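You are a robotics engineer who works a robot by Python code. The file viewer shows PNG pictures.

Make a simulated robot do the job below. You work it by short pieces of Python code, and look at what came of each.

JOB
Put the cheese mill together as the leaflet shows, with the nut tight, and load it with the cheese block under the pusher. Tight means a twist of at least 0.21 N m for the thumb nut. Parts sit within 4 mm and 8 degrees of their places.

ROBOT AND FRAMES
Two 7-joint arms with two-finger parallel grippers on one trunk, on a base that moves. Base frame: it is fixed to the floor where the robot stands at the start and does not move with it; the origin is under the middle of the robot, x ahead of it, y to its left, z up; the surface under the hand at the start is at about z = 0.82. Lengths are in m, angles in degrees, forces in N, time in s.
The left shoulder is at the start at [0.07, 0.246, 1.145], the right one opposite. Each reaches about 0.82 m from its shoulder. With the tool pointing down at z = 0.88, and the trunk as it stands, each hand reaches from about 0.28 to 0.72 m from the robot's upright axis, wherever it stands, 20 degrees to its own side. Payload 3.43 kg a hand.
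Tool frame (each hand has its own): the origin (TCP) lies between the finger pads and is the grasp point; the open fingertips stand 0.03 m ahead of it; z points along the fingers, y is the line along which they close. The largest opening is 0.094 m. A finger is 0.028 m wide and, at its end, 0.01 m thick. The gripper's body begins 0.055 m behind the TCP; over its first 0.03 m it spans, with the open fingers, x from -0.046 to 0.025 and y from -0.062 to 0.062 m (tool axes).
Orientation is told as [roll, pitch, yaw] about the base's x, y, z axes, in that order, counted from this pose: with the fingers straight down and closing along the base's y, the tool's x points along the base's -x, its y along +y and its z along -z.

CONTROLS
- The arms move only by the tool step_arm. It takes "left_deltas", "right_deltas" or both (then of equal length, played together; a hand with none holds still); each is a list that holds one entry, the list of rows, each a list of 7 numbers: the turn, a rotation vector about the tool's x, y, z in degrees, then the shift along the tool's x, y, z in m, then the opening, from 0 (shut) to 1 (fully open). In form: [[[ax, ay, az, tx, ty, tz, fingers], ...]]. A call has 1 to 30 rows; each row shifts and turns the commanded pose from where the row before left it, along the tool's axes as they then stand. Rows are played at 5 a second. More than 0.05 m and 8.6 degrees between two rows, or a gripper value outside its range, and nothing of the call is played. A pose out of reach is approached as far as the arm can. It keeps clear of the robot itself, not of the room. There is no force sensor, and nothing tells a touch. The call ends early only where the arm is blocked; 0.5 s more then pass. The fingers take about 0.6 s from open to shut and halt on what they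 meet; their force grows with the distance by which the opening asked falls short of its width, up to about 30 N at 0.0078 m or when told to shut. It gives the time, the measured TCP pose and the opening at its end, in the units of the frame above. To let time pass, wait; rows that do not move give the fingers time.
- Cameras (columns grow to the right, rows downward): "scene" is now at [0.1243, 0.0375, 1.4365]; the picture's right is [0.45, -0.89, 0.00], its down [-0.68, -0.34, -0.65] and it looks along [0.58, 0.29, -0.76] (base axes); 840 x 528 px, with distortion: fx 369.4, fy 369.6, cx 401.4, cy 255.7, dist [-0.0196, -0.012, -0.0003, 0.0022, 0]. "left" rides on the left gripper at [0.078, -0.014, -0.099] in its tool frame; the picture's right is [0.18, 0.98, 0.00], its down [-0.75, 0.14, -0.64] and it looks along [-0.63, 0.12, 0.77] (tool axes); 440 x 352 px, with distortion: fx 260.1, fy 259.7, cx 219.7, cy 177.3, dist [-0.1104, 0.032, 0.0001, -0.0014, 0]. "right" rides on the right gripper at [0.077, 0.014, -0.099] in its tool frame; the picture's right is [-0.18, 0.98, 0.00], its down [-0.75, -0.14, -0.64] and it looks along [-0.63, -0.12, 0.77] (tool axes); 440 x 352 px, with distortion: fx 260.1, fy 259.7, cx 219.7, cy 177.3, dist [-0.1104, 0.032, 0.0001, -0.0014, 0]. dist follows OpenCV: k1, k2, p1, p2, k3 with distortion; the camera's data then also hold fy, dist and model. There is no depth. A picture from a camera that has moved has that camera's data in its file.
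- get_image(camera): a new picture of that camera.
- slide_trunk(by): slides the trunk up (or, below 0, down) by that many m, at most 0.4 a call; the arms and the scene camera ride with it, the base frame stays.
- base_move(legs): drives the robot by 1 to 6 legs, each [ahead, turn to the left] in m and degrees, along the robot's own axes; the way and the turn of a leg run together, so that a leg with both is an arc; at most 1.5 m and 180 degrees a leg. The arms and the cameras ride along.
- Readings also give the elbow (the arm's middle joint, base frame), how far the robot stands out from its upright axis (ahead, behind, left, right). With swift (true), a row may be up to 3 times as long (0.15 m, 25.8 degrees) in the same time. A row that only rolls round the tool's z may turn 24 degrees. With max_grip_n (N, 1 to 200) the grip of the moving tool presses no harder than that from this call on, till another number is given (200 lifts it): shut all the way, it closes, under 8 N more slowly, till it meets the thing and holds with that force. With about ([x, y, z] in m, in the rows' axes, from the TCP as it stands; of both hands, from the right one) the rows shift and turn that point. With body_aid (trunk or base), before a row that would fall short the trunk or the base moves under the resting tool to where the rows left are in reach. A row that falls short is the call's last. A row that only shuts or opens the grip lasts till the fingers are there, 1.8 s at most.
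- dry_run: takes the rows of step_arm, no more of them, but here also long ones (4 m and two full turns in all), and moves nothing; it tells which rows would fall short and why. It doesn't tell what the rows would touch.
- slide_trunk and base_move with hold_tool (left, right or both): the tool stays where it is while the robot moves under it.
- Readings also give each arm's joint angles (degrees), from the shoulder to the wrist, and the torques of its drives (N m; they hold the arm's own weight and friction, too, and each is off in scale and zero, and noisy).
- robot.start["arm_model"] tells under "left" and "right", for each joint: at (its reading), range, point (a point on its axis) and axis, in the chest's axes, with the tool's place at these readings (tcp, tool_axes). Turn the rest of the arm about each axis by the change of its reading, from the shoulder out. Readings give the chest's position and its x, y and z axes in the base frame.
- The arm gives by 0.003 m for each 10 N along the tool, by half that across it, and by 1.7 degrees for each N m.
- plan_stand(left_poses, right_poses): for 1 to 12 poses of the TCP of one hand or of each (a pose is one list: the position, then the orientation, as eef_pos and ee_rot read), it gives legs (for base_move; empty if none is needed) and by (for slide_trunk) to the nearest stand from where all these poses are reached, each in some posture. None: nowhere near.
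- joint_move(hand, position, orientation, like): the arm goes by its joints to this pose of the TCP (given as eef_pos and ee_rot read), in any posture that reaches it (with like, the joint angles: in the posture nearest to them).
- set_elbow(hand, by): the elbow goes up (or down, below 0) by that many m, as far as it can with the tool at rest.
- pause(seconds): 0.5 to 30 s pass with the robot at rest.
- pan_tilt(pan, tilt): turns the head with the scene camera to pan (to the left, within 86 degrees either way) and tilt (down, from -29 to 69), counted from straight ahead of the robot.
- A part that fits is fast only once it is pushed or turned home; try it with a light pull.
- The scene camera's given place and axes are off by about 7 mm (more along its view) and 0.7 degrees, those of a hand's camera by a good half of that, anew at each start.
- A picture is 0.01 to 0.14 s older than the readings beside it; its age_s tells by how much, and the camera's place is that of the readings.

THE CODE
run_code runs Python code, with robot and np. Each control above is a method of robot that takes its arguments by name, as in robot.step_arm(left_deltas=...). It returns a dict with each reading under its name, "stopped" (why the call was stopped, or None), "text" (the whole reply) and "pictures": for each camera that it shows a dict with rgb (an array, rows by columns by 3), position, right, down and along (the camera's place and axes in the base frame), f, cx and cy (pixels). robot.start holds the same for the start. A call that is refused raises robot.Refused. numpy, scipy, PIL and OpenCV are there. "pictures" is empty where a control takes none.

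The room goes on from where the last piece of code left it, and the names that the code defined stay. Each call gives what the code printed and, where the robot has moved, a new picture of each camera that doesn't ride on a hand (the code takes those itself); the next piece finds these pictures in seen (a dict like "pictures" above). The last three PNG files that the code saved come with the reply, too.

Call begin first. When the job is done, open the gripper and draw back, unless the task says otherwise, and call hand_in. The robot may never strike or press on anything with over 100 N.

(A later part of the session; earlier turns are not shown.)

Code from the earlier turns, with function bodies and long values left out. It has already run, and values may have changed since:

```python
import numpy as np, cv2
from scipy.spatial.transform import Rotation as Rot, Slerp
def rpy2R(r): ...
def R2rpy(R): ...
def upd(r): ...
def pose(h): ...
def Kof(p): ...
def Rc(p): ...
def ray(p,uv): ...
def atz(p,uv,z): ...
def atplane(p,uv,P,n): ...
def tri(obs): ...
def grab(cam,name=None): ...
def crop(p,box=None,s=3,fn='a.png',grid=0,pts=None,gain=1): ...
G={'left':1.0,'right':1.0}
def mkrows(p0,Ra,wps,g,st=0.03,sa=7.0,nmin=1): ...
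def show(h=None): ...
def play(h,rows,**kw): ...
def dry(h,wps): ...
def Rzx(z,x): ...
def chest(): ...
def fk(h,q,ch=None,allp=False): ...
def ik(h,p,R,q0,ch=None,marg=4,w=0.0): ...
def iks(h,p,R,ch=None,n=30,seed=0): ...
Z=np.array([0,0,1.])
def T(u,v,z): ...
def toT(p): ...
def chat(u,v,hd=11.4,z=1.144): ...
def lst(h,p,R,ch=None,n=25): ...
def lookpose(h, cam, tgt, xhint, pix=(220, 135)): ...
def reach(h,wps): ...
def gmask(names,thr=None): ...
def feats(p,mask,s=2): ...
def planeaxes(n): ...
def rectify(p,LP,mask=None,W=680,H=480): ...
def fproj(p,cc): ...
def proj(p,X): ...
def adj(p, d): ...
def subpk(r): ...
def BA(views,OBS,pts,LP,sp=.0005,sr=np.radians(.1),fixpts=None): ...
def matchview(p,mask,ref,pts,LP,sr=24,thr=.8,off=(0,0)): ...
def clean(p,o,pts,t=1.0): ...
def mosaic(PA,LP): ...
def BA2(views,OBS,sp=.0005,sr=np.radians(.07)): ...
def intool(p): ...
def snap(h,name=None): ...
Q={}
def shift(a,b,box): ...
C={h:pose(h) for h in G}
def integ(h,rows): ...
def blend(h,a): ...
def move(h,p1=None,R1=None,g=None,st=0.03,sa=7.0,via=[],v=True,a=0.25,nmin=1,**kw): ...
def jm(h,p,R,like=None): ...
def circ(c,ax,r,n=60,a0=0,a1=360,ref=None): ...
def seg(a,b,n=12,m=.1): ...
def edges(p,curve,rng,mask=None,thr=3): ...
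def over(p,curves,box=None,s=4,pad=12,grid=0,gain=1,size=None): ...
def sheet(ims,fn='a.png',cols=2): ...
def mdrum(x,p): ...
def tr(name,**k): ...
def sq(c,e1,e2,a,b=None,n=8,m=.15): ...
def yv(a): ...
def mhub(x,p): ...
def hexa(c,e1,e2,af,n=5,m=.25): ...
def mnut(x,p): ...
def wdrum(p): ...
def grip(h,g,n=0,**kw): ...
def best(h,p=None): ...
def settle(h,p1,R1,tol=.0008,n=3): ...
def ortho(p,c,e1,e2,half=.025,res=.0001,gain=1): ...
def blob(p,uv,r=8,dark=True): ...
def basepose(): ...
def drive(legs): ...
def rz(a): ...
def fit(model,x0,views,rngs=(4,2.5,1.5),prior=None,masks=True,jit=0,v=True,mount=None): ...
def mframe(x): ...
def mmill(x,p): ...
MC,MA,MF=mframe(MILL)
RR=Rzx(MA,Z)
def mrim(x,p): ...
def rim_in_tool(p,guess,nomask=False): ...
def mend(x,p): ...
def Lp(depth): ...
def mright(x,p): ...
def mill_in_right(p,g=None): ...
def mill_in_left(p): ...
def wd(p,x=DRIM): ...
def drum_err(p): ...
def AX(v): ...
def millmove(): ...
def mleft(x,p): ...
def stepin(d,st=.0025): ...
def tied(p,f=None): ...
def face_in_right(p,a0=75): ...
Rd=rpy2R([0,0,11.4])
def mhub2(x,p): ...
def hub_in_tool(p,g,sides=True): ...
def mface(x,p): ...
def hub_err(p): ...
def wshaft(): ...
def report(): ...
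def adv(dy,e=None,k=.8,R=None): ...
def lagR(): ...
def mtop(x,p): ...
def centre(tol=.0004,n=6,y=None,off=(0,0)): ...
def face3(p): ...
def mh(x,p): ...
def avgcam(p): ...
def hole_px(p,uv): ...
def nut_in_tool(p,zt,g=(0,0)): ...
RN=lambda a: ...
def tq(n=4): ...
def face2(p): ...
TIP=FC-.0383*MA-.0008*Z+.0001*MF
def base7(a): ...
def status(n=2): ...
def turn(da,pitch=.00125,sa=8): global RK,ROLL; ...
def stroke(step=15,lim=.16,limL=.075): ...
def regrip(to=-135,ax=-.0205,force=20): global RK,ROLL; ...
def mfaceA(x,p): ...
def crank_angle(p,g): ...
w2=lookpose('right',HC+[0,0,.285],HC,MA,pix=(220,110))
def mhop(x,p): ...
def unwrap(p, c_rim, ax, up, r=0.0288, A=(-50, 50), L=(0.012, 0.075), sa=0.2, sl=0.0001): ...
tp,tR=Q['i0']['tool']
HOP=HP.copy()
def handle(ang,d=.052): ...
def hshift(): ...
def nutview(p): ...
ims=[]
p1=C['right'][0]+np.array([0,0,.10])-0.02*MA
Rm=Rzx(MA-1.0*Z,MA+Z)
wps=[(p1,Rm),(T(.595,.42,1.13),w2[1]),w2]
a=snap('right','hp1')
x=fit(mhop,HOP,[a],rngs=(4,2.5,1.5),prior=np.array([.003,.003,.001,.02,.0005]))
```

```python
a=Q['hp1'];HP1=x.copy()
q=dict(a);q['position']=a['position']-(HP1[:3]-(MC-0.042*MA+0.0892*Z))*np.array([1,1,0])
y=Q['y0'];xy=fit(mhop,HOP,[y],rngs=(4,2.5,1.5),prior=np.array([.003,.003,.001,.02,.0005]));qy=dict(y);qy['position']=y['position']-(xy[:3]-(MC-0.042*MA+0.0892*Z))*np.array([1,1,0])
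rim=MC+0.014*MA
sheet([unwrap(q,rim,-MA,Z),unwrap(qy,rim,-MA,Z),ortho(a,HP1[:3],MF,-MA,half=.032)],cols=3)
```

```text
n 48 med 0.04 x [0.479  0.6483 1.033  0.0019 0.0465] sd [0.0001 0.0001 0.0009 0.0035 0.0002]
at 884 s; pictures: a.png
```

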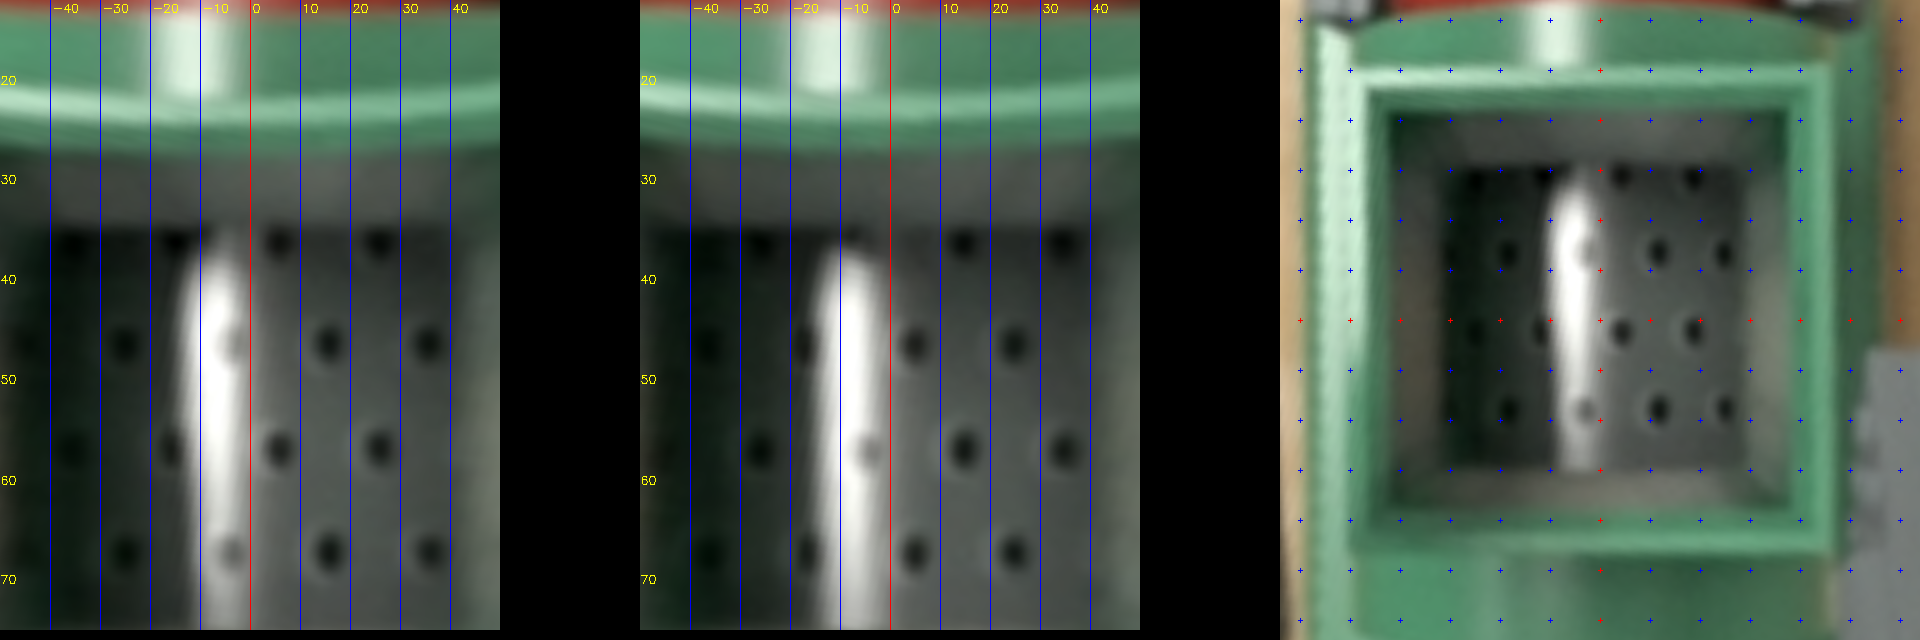

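```python
HC=MC-0.041*MA+0.0005*MF;HC[2]=1.033
print(C['left'][0],pose('left')[0],G)
b0=snap('right','rel0')
r=grip('left',0.70);print(r['left_finger_gap'])
r=grip('left',0.95);print(r['left_finger_gap'])
b1=snap('right','rel1')
sheet([crop(b0,(150,20,290,200),s=5,fn=None),crop(b1,(150,20,290,200),s=5,fn=None)])
```

```text
[0.46418227 0.72008628 0.9446419 ] [0.4636 0.7188 0.945 ] {'left': 0, 'right': 0.45}
left gap 0.0659 
0.0659
left gap 0.089 
0.089
at 885 s; pictures: scene, a.png
```

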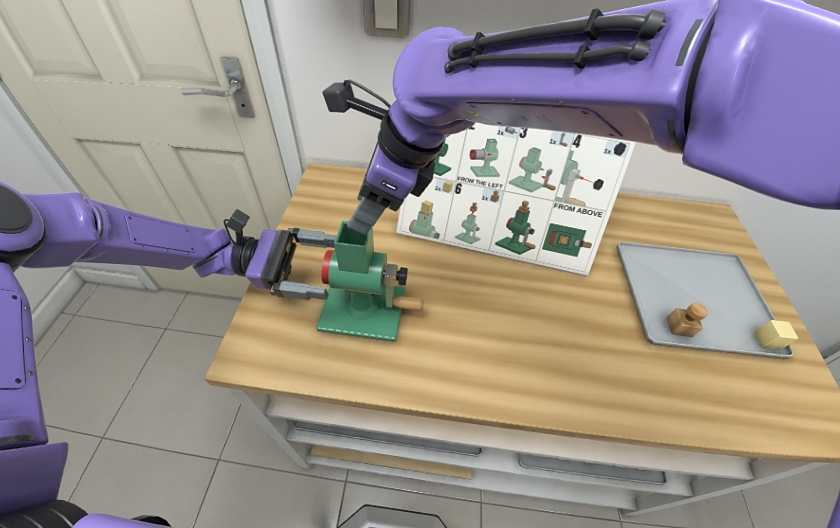

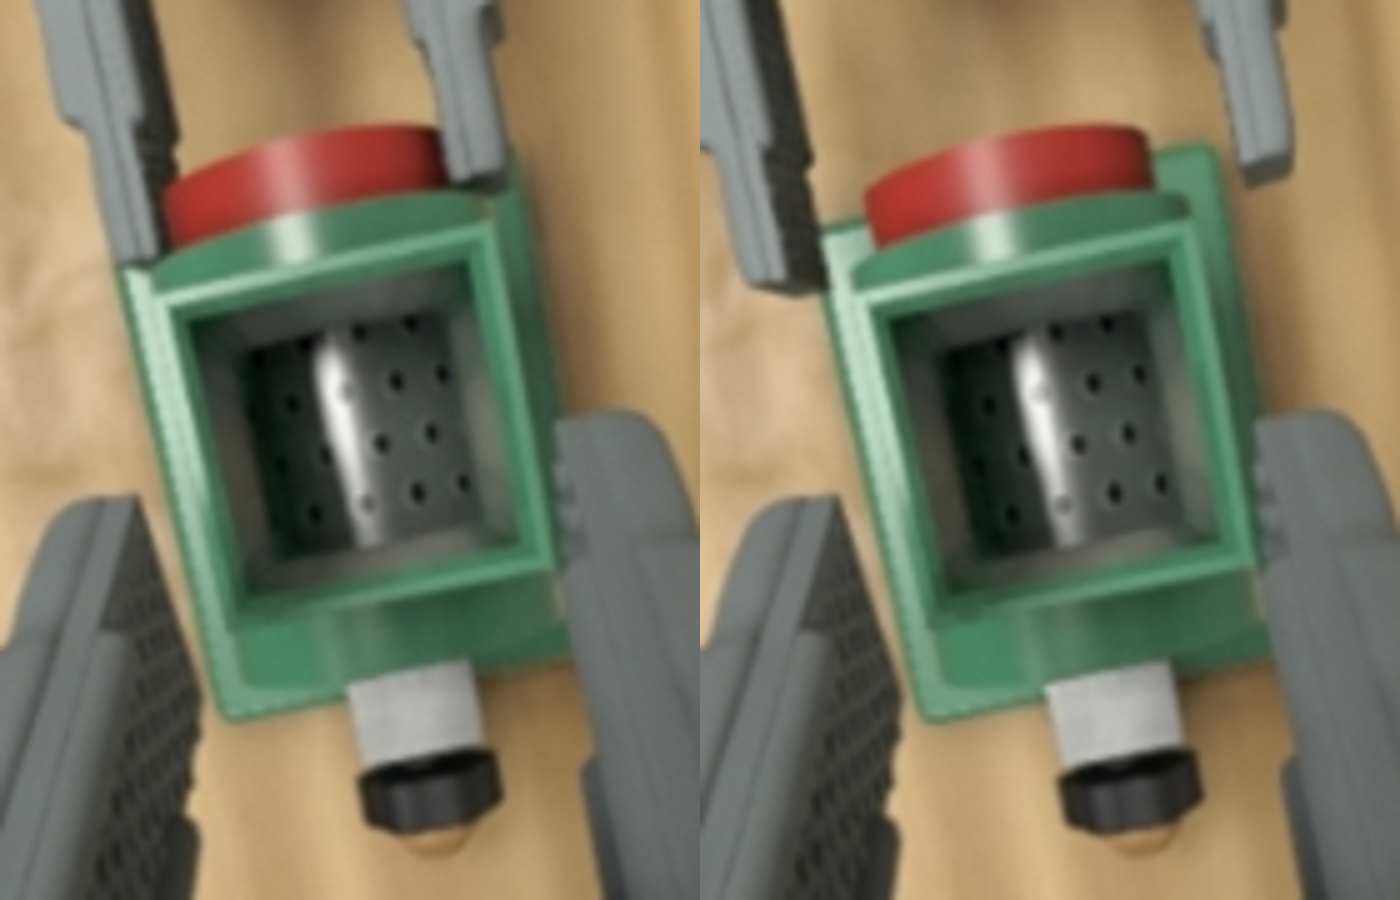

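```python
pl=C['left'][0]+0.085*MA
move('left',pl,C['left'][1],st=0.012)
ch=T(0.6245,-0.229,0.868)
wps=[(T(.595,.38,1.13),w2[1]),(T(.58,.10,1.08),Rd),(T(.60,-.20,1.0),Rd)]
print(reach('right',wps))
for yaw in (0,90,-90):
  for tilt in (0,):
    R=rpy2R([0,0,11.4+yaw])
    for nm,p in (('cheese',T(.6245,-.229,.878)),('hop',np.r_[HC[:2],1.07]),('pusher',T(.636,-.063,.896))):
        s=iks('right',p,R)
        print(yaw,nm,[np.round(k[0] if isinstance(k,tuple) else k).astype(int).tolist() for k in s][:3])
```

```text
left err [ 0.4 -1.3  1.9] [-0.2 -0.  -0.1] gap 0.089 q [ 110   45   16   76   78 -110   66] el [0.19 0.93 1.19] trunk 1.1426
True
0 cheese [[97, 52, 39, 29, 108, 88, 123], [64, 52, 143, 29, 19, 111, 114], [65, 52, 141, 29, -88, -110, 5]]
0 hop [[119, -11, 68, 58, -19, -103, 93], [104, -8, 91, 57, 62, 119, -154], [132, -19, 46, 58, 130, 92, -157]]
0 pusher [[128, 25, -13, 75, 159, 58, 140], [48, 59, 143, 75, 24, 122, 142], [50, 60, 138, 75, -71, -119, 45]]
90 cheese [[65, 52, 142, 29, 20, 110, 24], [95, 54, 47, 29, -28, -89, -94], [95, 31, -46, 29, -160, 87, 13]]
90 hop [[128, -15, 55, 58, -6, -95, -6], [92, -10, 110, 58, -47, -138, 29], [83, -15, 125, 58, -4, 156, 87]]
90 pusher [[48, 59, 143, 75, 24, 122, 52], [112, 62, 48, 75, -49, -85, -59], [52, 62, 135, 75, 31, 117, 56]]
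-90 cheese [[67, 54, 132, 29, 29, 108, -154], [67, 54, 132, 29, 29, 108, -154], [95, 31, -46, 29, -160, 87, -167]]
-90 hop [[108, -8, 86, 58, -34, -116, -166], [87, -13, 118, 58, 12, 147, -83], [86, -13, 120, 58, 7, 149, -86]]
-90 pusher [[67, 66, 112, 75, 46, 108, -117], [57, 63, 127, 75, 37, 114, -122], [117, 3, -40, 75, -157, 66, -157]]
at 887 s; pictures: scene
```

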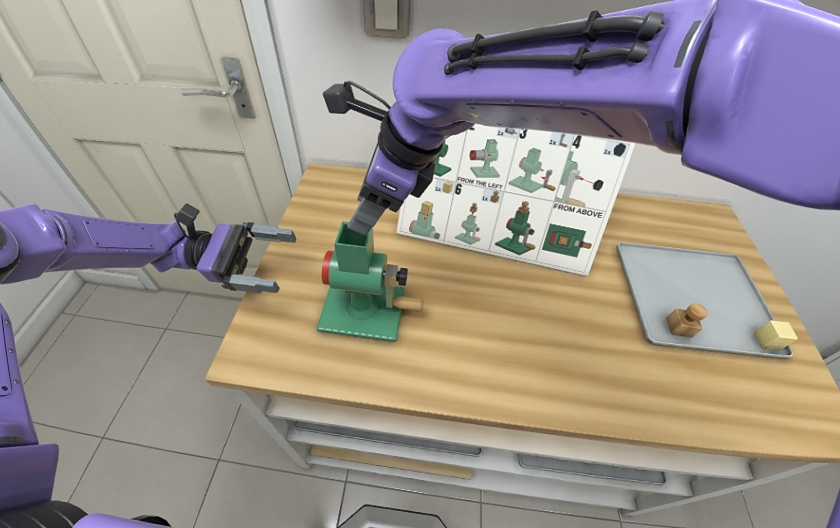

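```python
move('right',T(.595,.36,1.13),w2[1],st=0.03,g=0.7)
move('right',T(.58,.10,1.04),Rd,st=0.03,sa=7)
move('right',T(.615,-.06,0.99),Rd,st=0.03)
a=snap('right','pu_a')
print(reach('right',[(T(.615,-.215,0.97),Rd),(T(.6245,-.229,0.92),Rd),(T(.6245,-.229,0.885),Rd)]))
crop(a,s=2)
```

```text
right err [ 2.4 -0.7  1.5] [-0.1  0.  -0.1] gap 0.0662 q [159  11  25  98  22 -63 125] el [0.26 0.19 1.4 ] trunk 1.1426
right err [ 0.4  0.6 -1.9] [0.1 0.1 0.1] gap 0.0662 q [156  41  17 104 -26 -81  46] el [0.27 0.05 1.33] trunk 1.1421
right err [ 0.1 -1.6 -2.3] [ 0.1  0.1 -0. ] gap 0.0662 q [144  53  15  82 -31 -84  26] el [0.29 0.01 1.27] trunk 1.143
True
at 894 s; pictures: scene, a.png
```

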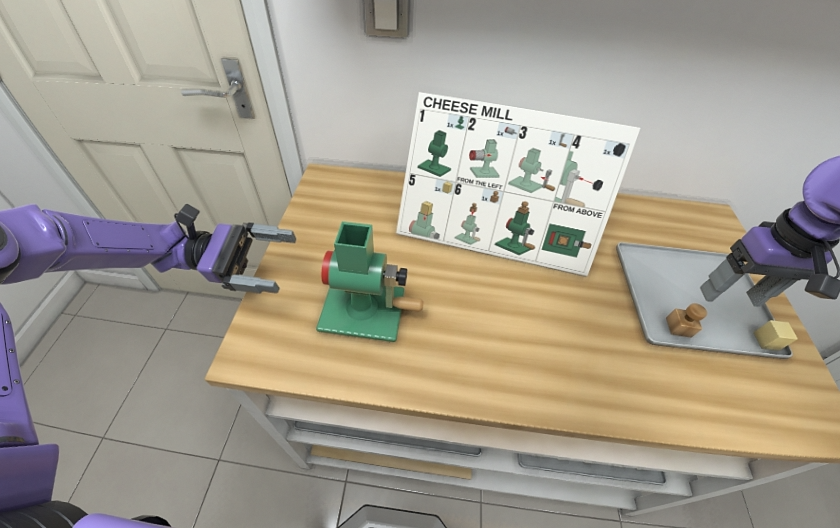

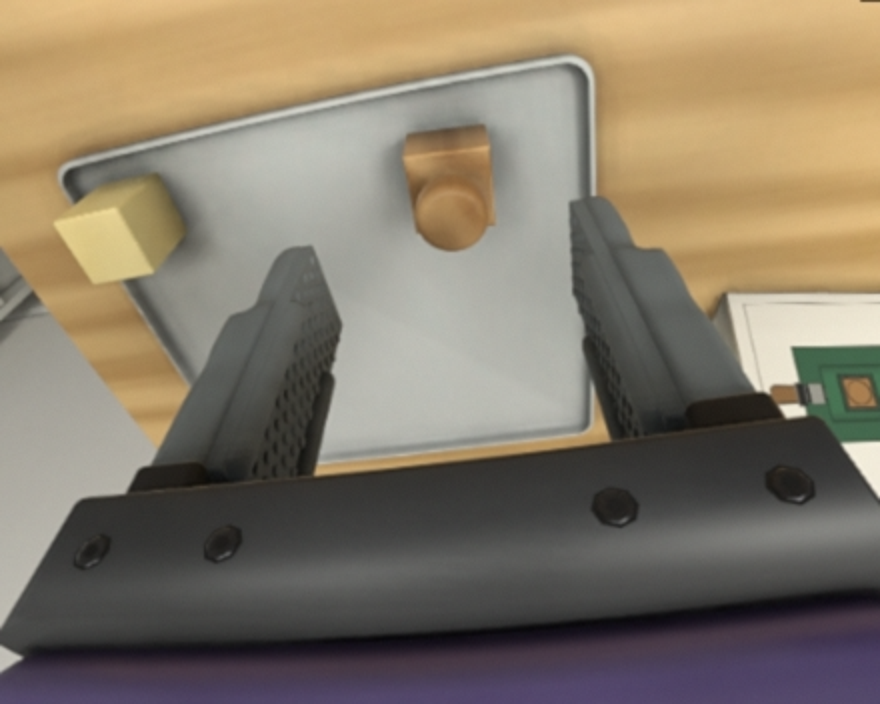

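```python
move('right',T(.6245,-.17,0.955),Rd,st=0.025)
a=snap('right','ch_a')
move('right',T(.6245,-.229,0.935),Rd,st=0.02)
b=snap('right','ch_b')
def mtop(x,p):
    e1=np.array([np.cos(x[3]),np.sin(x[3]),0]);e2=np.cross(Z,e1)
    return sq(x[:3],e1,e2,x[4],x[5],n=10,m=.15)
x0=np.r_[T(.6245,-.229,.868),np.radians(11.4),.034,.034]
sheet([over(a,mtop(x0,a),size=140,s=5),over(b,mtop(x0,b),size=140,s=5)])
```

```text
right err [ 0.  -1.7 -1.5] [ 0.1  0.1 -0. ] gap 0.0662 q [127  55  20  57 -25 -87   8] el [0.32 0.01 1.23] trunk 1.1402
right err [0.5 2.3 0.3] [0. 0. 0.] gap 0.0662 q [110  51  26  33 -14 -92  -4] el [0.35 0.03 1.18] trunk 1.1402
at 897 s; pictures: scene, a.png
```

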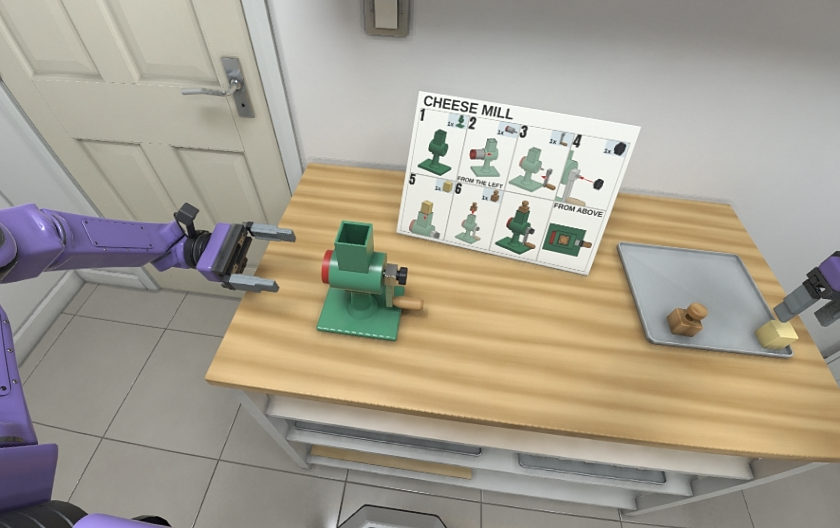

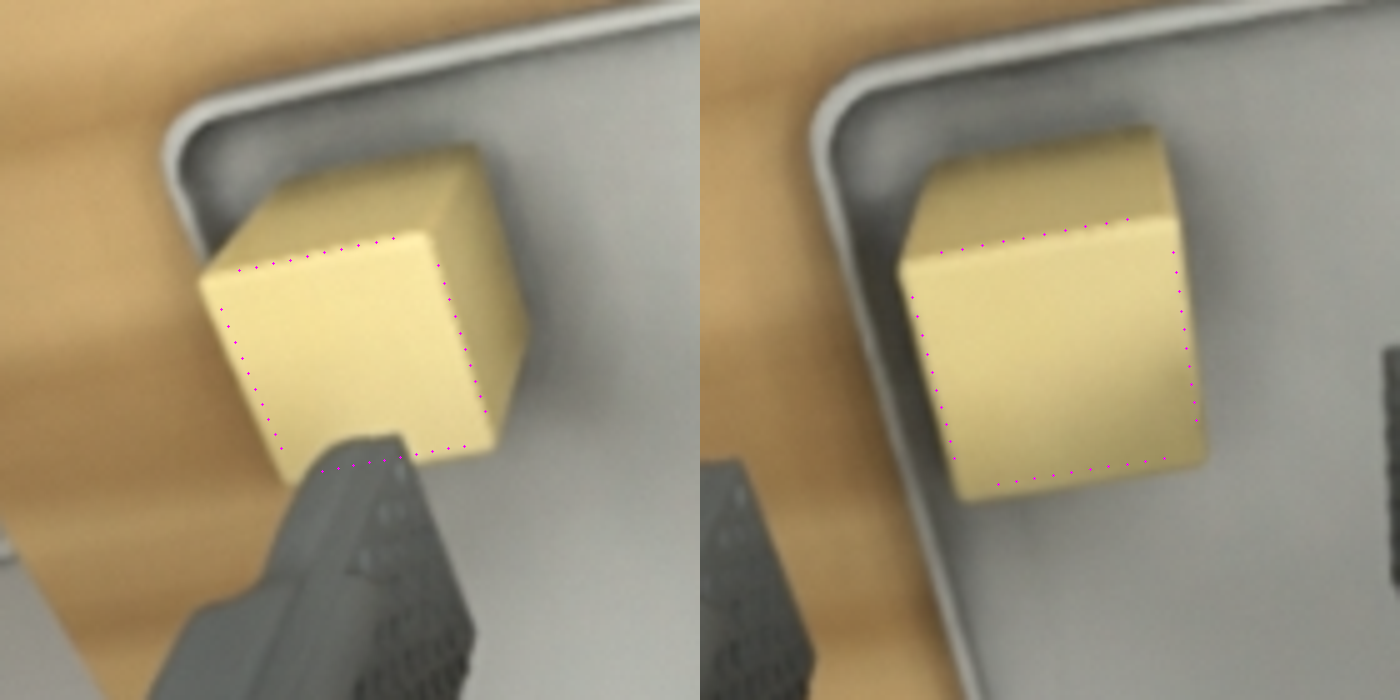

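```python
x=fit(mtop,x0,[Q['ch_a'],Q['ch_b'],Q['pu_a']],rngs=(4,2.5,1.5),jit=.0007)
print(toT(x[:3]),np.degrees(x[3]))
CH=x.copy()
def mbox(x,p,h=.046):
    e1=np.array([np.cos(x[3]),np.sin(x[3]),0]);e2=np.cross(Z,e1)
    return sq(x[:3],e1,e2,x[4],x[5],n=10,m=.05)+sq(x[:3]-h*Z,e1,e2,x[4],x[5],n=10,m=.05)
sheet([over(c,mbox(x,c),size=110,s=6) for c in fit.cams],cols=3)
```

```text
n 114 med 0.05 x [ 0.6572 -0.1011  0.8696  0.1934  0.0353  0.0355] sd [0.0007 0.0006 0.0013 0.004  0.0003 0.0003]
[ 0.62425903 -0.22902597  0.86962253] 11.082302957607356
at 897 s; pictures: a.png
```

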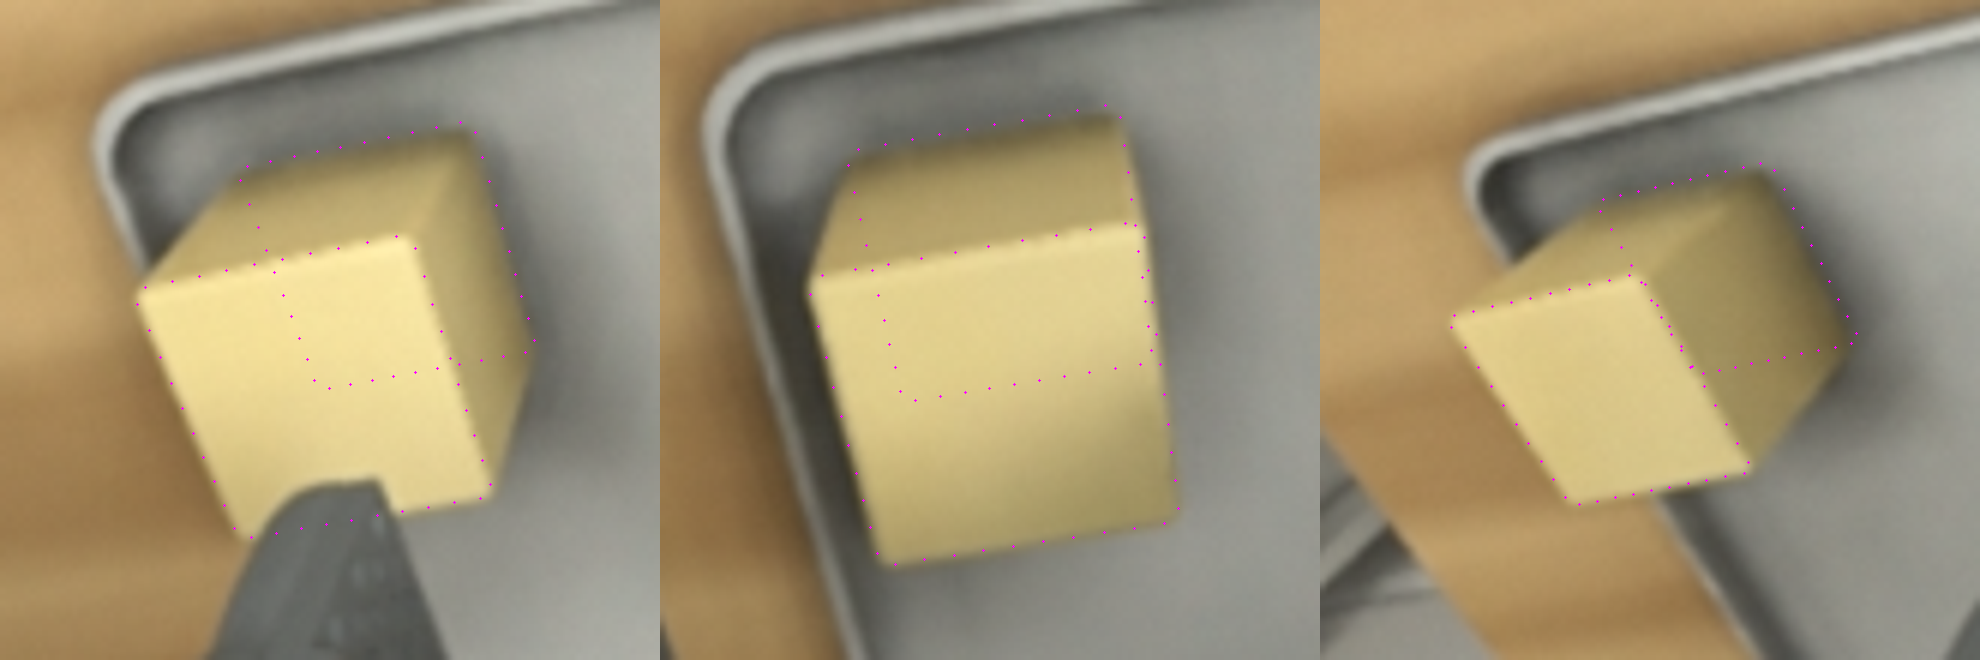

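```python
Rc=rpy2R([0,0,11.1])
pc=np.r_[CH[:2],0.886]
move('right',pc+.025*Z,Rc,st=0.012,g=0.6)
move('right',pc,Rc,st=0.008)
a=snap('right','ch_c')
x=fit(mtop,CH,[a],rngs=(4,2.5,1.5),prior=np.array([.003,.003,.001,.03,.0002,.0002]))
tp,tR=a['tool'];print('cheese top in tool',(tR.T@(x[:3]-tp)*1e3).round(1),np.degrees(x[3]))
sheet([crop(a,s=2,fn=None),over(a,mtop(x,a),size=170,s=4)])
```

```text
right err [ 0.8 -0.1  1.4] [-0.   0.1  0.3] gap 0.0561 q [106  51  26  32 -14 -89  -6] el [0.36 0.03 1.17] trunk 1.1402
right err [ 0.7 -1.  -0.6] [0. 0. 0.] gap 0.0561 q [101  50  28  29 -12 -87  -8] el [0.36 0.04 1.15] trunk 1.1402
Traceback (most recent call last):
  File "code130", line 5, in <module>
    a=snap('right','ch_c')
  File "code24", line 16, in snap
    p=adj(grab(h),MT[h]);p['hand']=h
  File "code14", line 25, in adj
    R=Rc(p);q=dict(p);q['position']=p['position']+R@d[3:];R=R@Rot.from_rotvec(d[:3]).as_matrix()
TypeError: 'numpy.ndarray' object is not callable
at 900 s; pictures: scene
```

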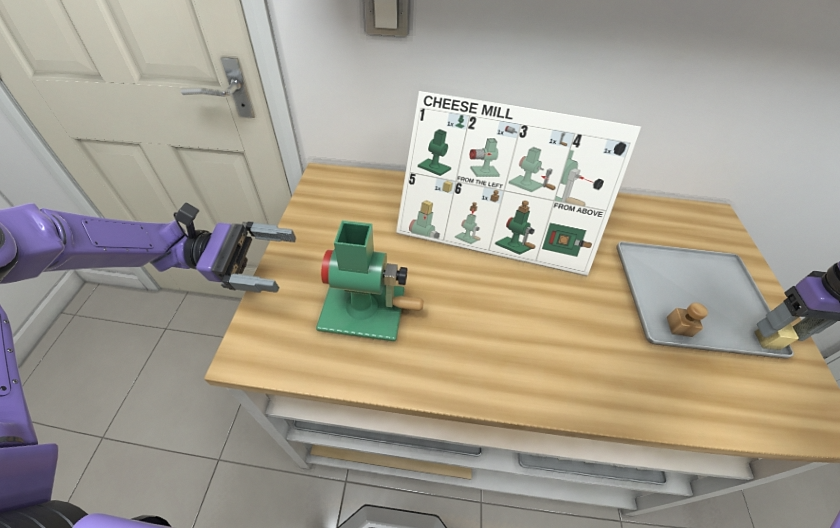

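```python
RCH=Rc.copy()
def Rc(p): return np.column_stack([p['right'],p['down'],p['along']])
# check on an older fit
xx=fit(mtop,x0,[Q['ch_a'],Q['ch_b'],Q['pu_a']],rngs=(4,2.5,1.5),jit=.0007);print((xx-CH).round(6))
a=snap('right','ch_c')
x=fit(mtop,CH,[a],rngs=(4,2.5,1.5),prior=np.array([.003,.003,.001,.03,.0002,.0002]))
tp,tR=a['tool'];print('cheese top in tool',(tR.T@(x[:3]-tp)*1e3).round(1),np.degrees(x[3]))
sheet([crop(a,s=2,fn=None),over(a,mtop(x,a),size=170,s=4)])
```

```text
n 114 med 0.05 x [ 0.6572 -0.1011  0.8696  0.1934  0.0353  0.0355] sd [0.0007 0.0006 0.0013 0.004  0.0003 0.0003]
[ 0. -0. -0.  0. -0.  0.]
n 39 med 0.15 x [ 0.6576 -0.101   0.8697  0.2056  0.0356  0.0353] sd [0.0003 0.0001 0.0005 0.0051 0.0001 0.0001]
cheese top in tool [ 1.   0.4 16.2] 11.77927276692145
at 900 s; pictures: a.png
```

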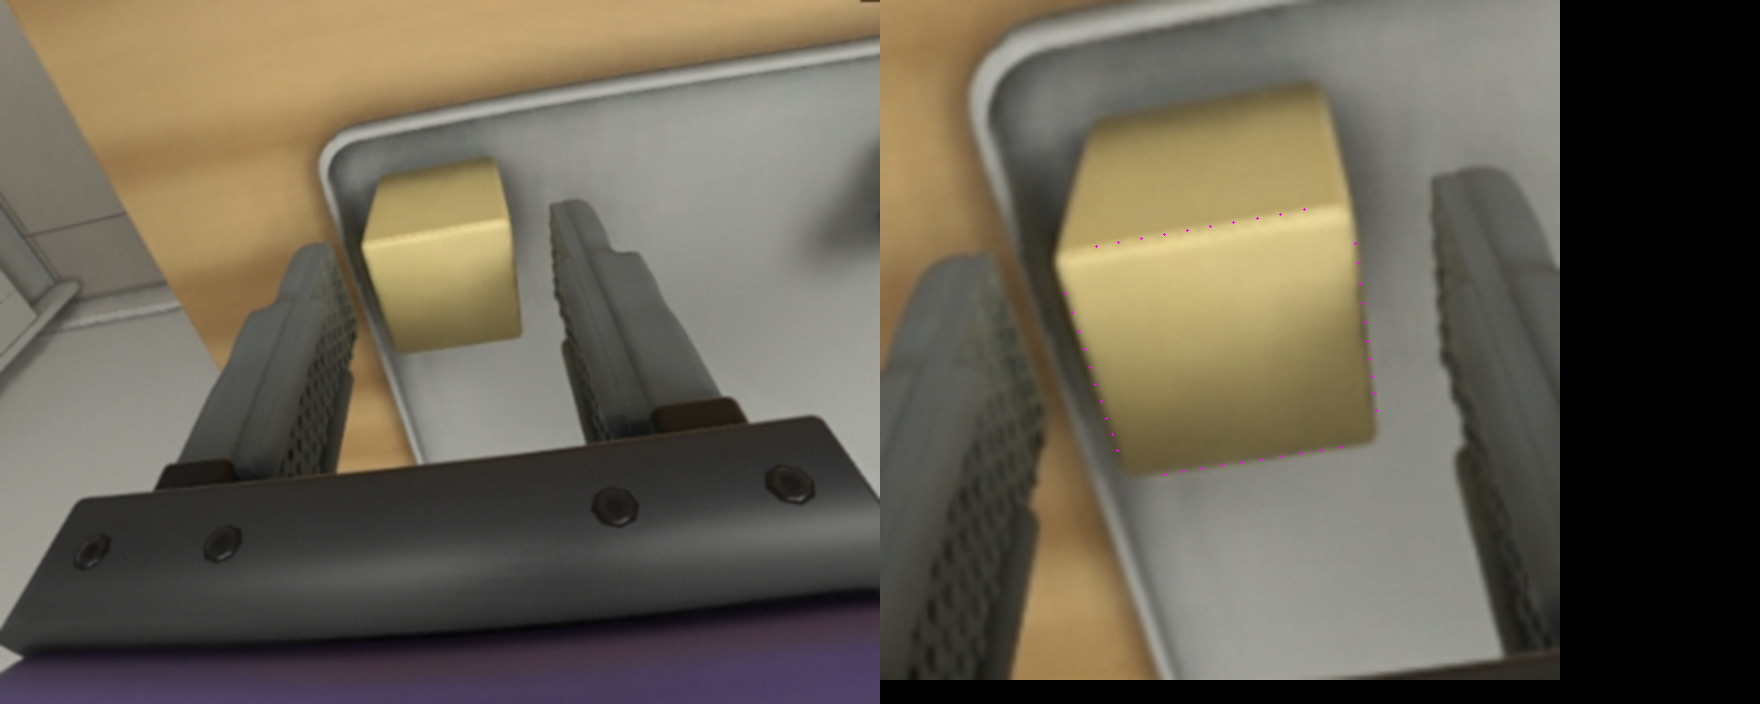

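```python
grip('right',0.0,max_grip_n=8)
a=snap('right','ch_d')
move('right',C['right'][0]+0.02*Z,RCH,st=0.006)
move('right',T(.60,-.19,0.97),RCH,st=0.015,via=[(C['right'][0]+0.02*Z,RCH)])
b=snap('right','ch_e')
sheet([crop(a,(140,40,320,220),s=4,fn=None),crop(b,(140,40,320,220),s=4,fn=None)])
```

```text
right gap 0.0359 
right err [-0.6  1.1  1.4] [0. 0. 0.] gap 0.0359 q [106  51  26  33 -13 -88  -6] el [0.36 0.03 1.17] trunk 1.1402
right err [-1.2 -0.4  1.9] [ 0.   0.  -0.1] gap 0.0359 q [134  60  18  60 -29 -90   9] el [ 0.3  -0.01  1.23] trunk 1.1438
at 906 s; pictures: scene, a.png
```

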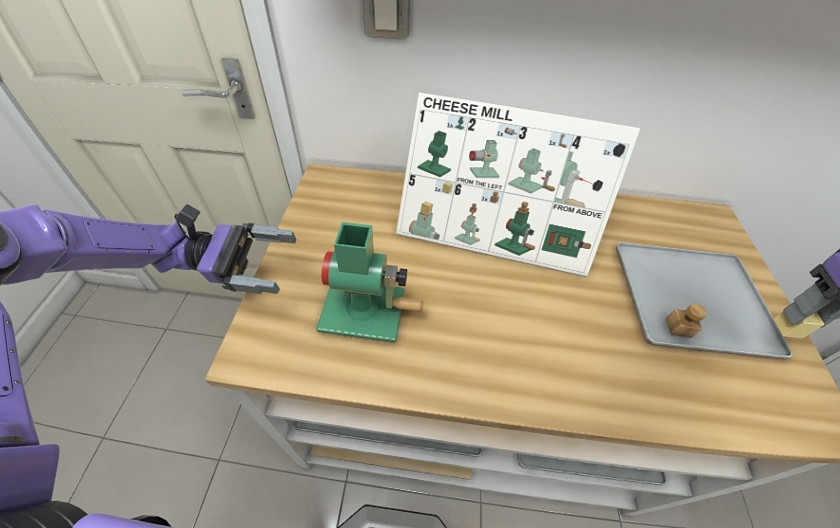

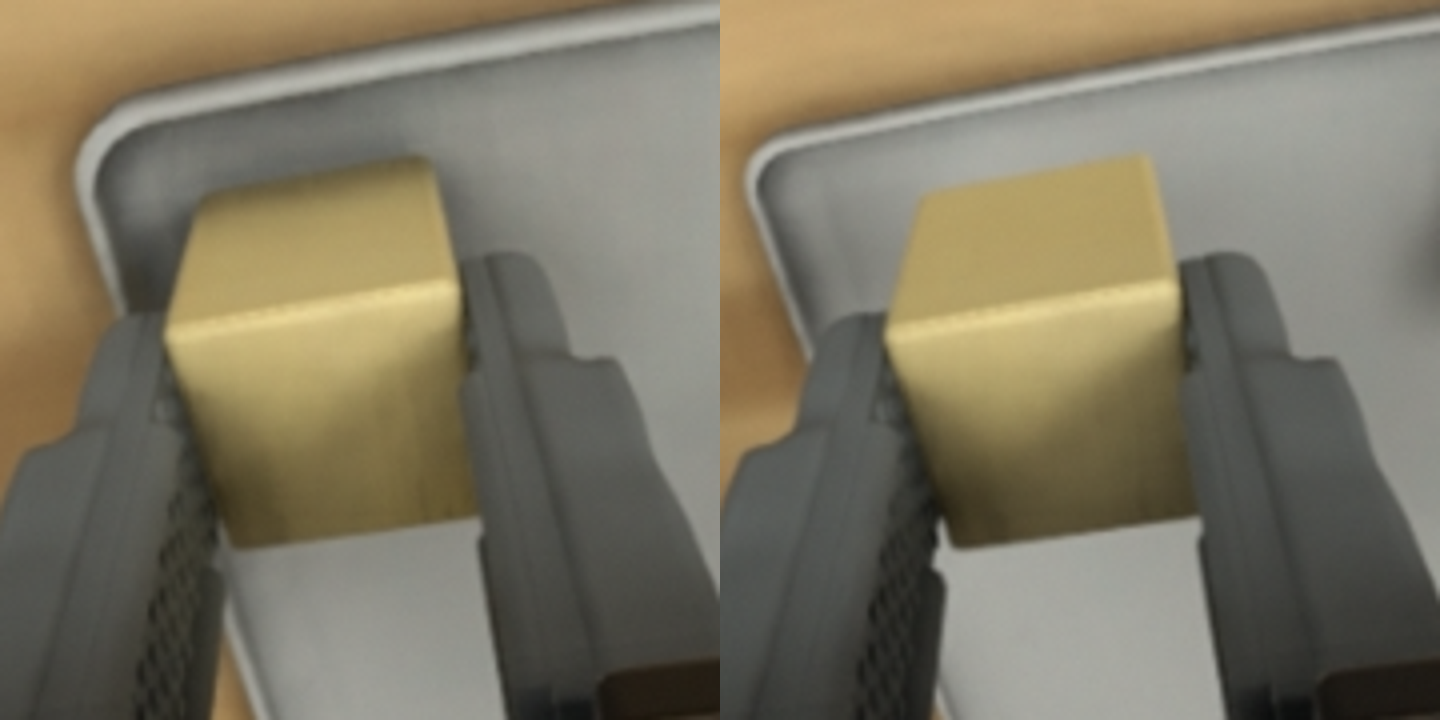

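```python
it=intool(Q['ch_e'])
def mch(x,p):
    e1=np.array([1.,0,0]);e2=np.array([0,1.,0]);w=.036
    c=x[:3];h=x[3]
    k=lambda s,t,z:c+s*w/2*e1+t*w/2*e2+z*np.array([0,0,1.])
    return [seg(k(1,-1,0),k(1,1,0),10,.12),seg(k(-1,-1,0),k(-1,1,0),10,.15),seg(k(1,-1,h),k(1,1,h),10,.12),seg(k(1,-1,.012),k(1,-1,h),10,.12),seg(k(1,1,.012),k(1,1,h),10,.12)]
x=fit(mch,[.001,0,.0155,.044],[it],rngs=(4,2.5,1.5),masks=False,prior=np.array([.002,.001,.002,.003]))
CT=x.copy()
sheet([over(it,mch(x,it),size=140,s=5)],cols=1)
YH=np.degrees(np.arctan2(MF[1],MF[0]));RHo=rpy2R([0,0,YH]);print(YH)
wps=[(T(.56,.0,1.08),RHo),(T(.57,.30,1.135),RHo),(np.r_[HC[:2],1.135],RHo),(np.r_[HC[:2],1.064],RHo)]
print(reach('right',wps))
```

```text
n 50 med 0.2 x [-0.001   0.0001  0.019   0.0443] sd [0.0002 0.0001 0.0003 0.0003]
10.337039336378558
True
at 906 s; pictures: scene, a.png
```

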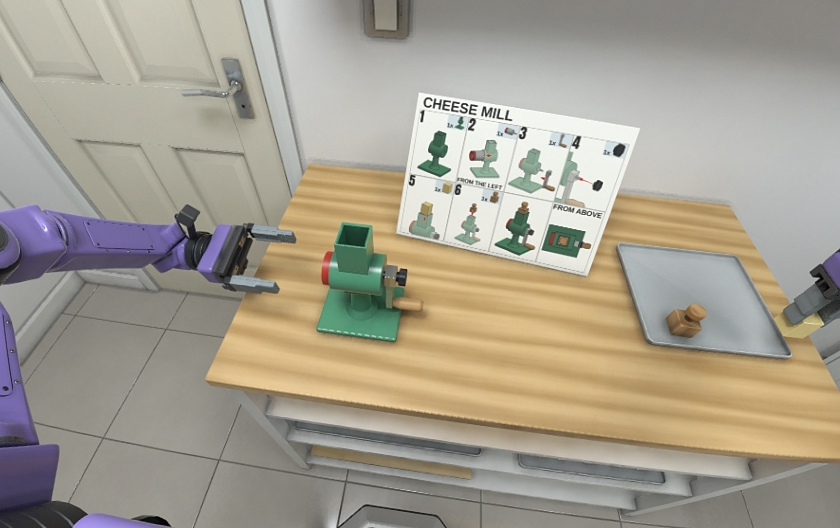

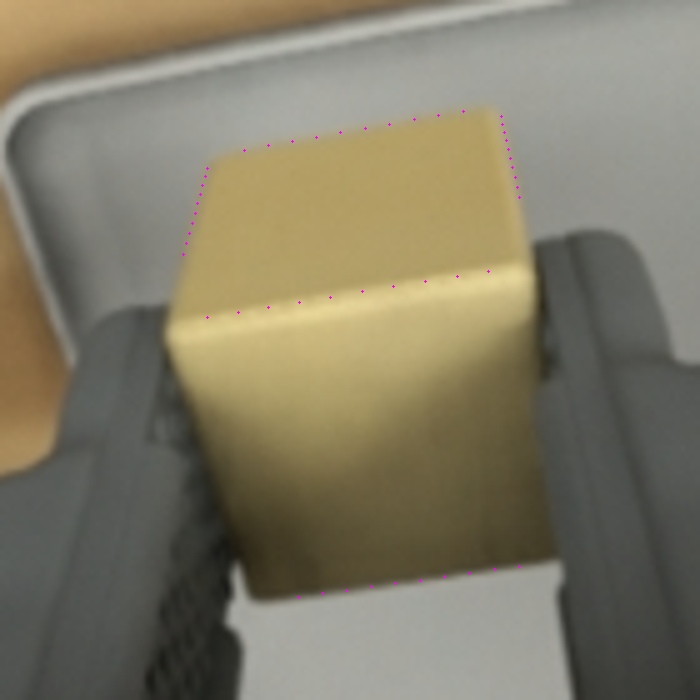

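```python
lp=lookpose('left',HC+0.235*MA+0.045*Z,HC+0.015*Z,Z,pix=(215,105))
print(AX(lp[0]-HC),lp[1].round(2),reach('left',[lp]))
move('left',lp[0],lp[1],st=0.02,sa=5)
move('right',wps[2][0],RHo,via=wps[:2],st=0.022,sa=5)
a=snap('right','ci0');b=snap('left','ci0l')
sheet([crop(a,s=2,fn=None),crop(b,s=2,fn=None)])
```

```text
[ -8.2 117.7  -0.4] [[-0.05 -0.97  0.23]
 [ 0.29 -0.24 -0.93]
 [ 0.96  0.02  0.29]] True
left err [-1.8  0.   0.8] [ 0.1 -0.1 -0.4] gap 0.089 q [ 119   51   18   91   85 -107   76] el [0.16 0.94 1.21] trunk 1.1422
right err [-1.9  0.   0.9] [-0.3 -0.3  0.1] gap 0.0359 q [ 127  -14   65   49   -5 -111   93] el [0.33 0.35 1.3 ] trunk 1.1435
at 917 s; pictures: scene, a.png
```

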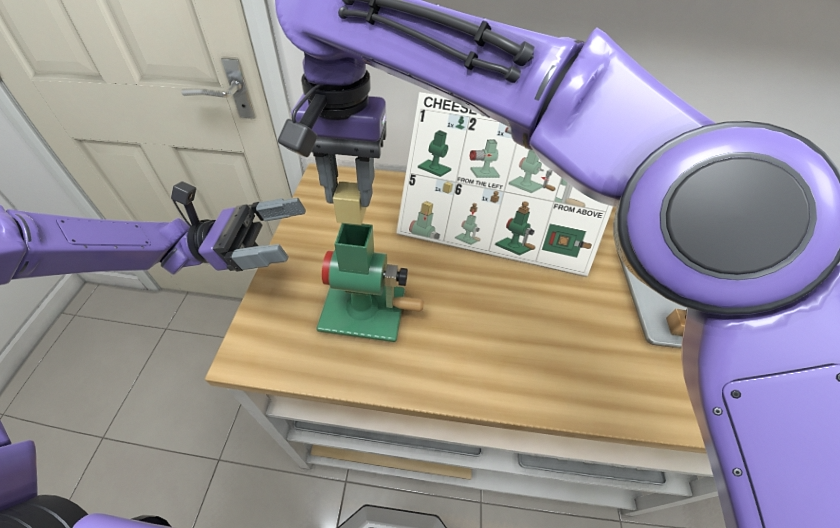

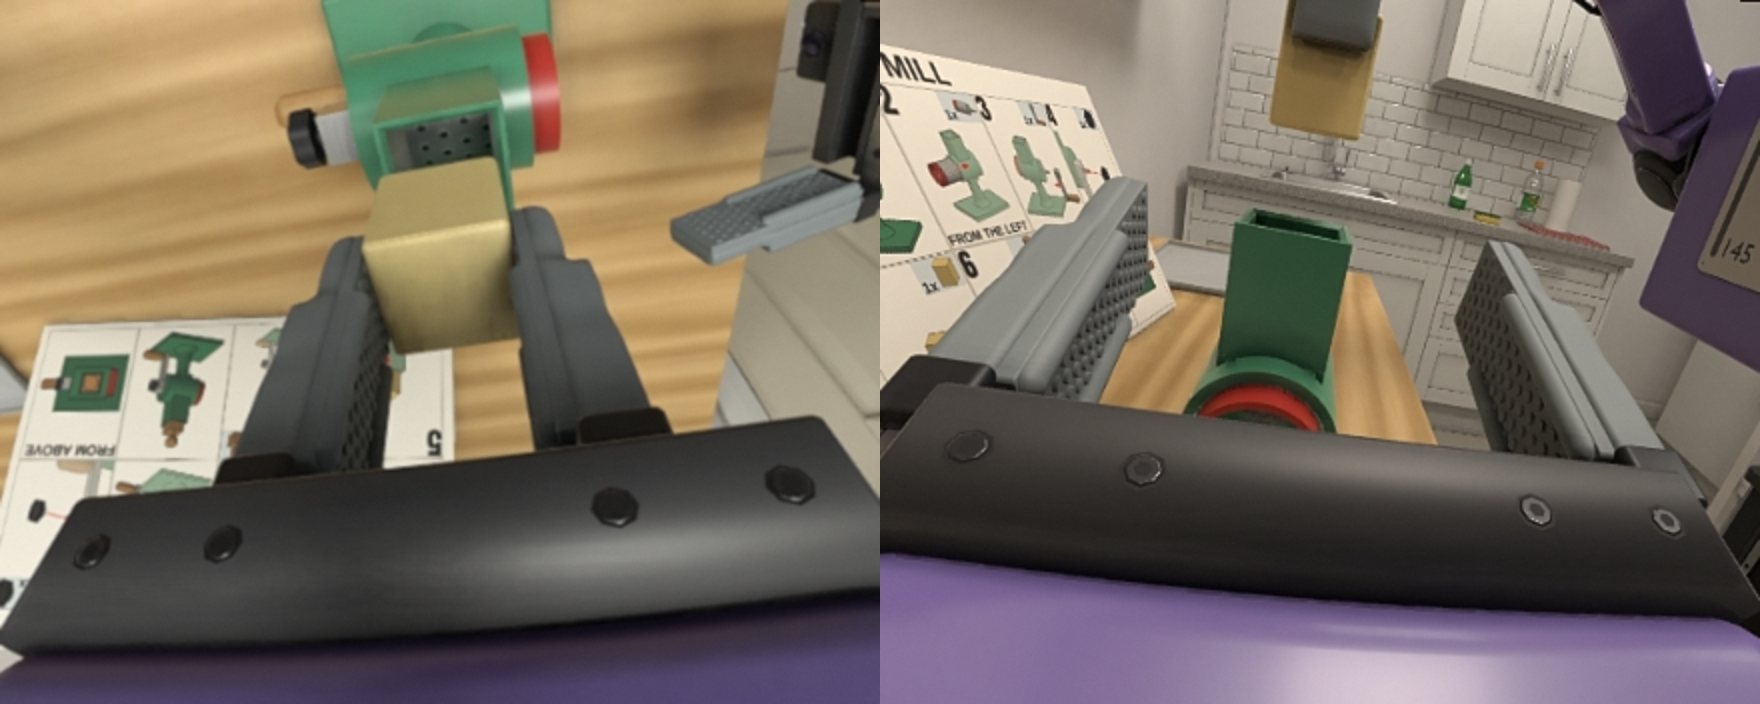

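```python
move('right',np.r_[HC[:2],1.103],RHo,st=0.008)
def views(tag,w=.018):
    a=snap('right',tag);b=snap('left',tag+'l')
    ims=[ortho(b,HC+.0243*MA,-MF,-Z,half=.035,gain=1.4),ortho(b,HC+w*MA,-MF,-Z,half=.035,gain=1.4),crop(b,(170,20,270,120),s=7,fn=None),
         ortho(a,HC-.0243*MF,MA,-Z,half=.035),ortho(a,HC,MA,MF,half=.035),crop(a,(150,30,290,170),s=5,fn=None)]
    sheet(ims,cols=3);print(AX(a['tool'][0]-HC).round(1));return a,b
a,b=views('ci1')
```

```text
right err [-0.2  1.   1.2] [-0.1 -0.3  0.1] gap 0.0359 q [ 124  -13   65   53  -11 -106   92] el [0.34 0.34 1.29] trunk 1.1432
[ 0.4  0.6 71. ]
at 919 s; pictures: scene
```

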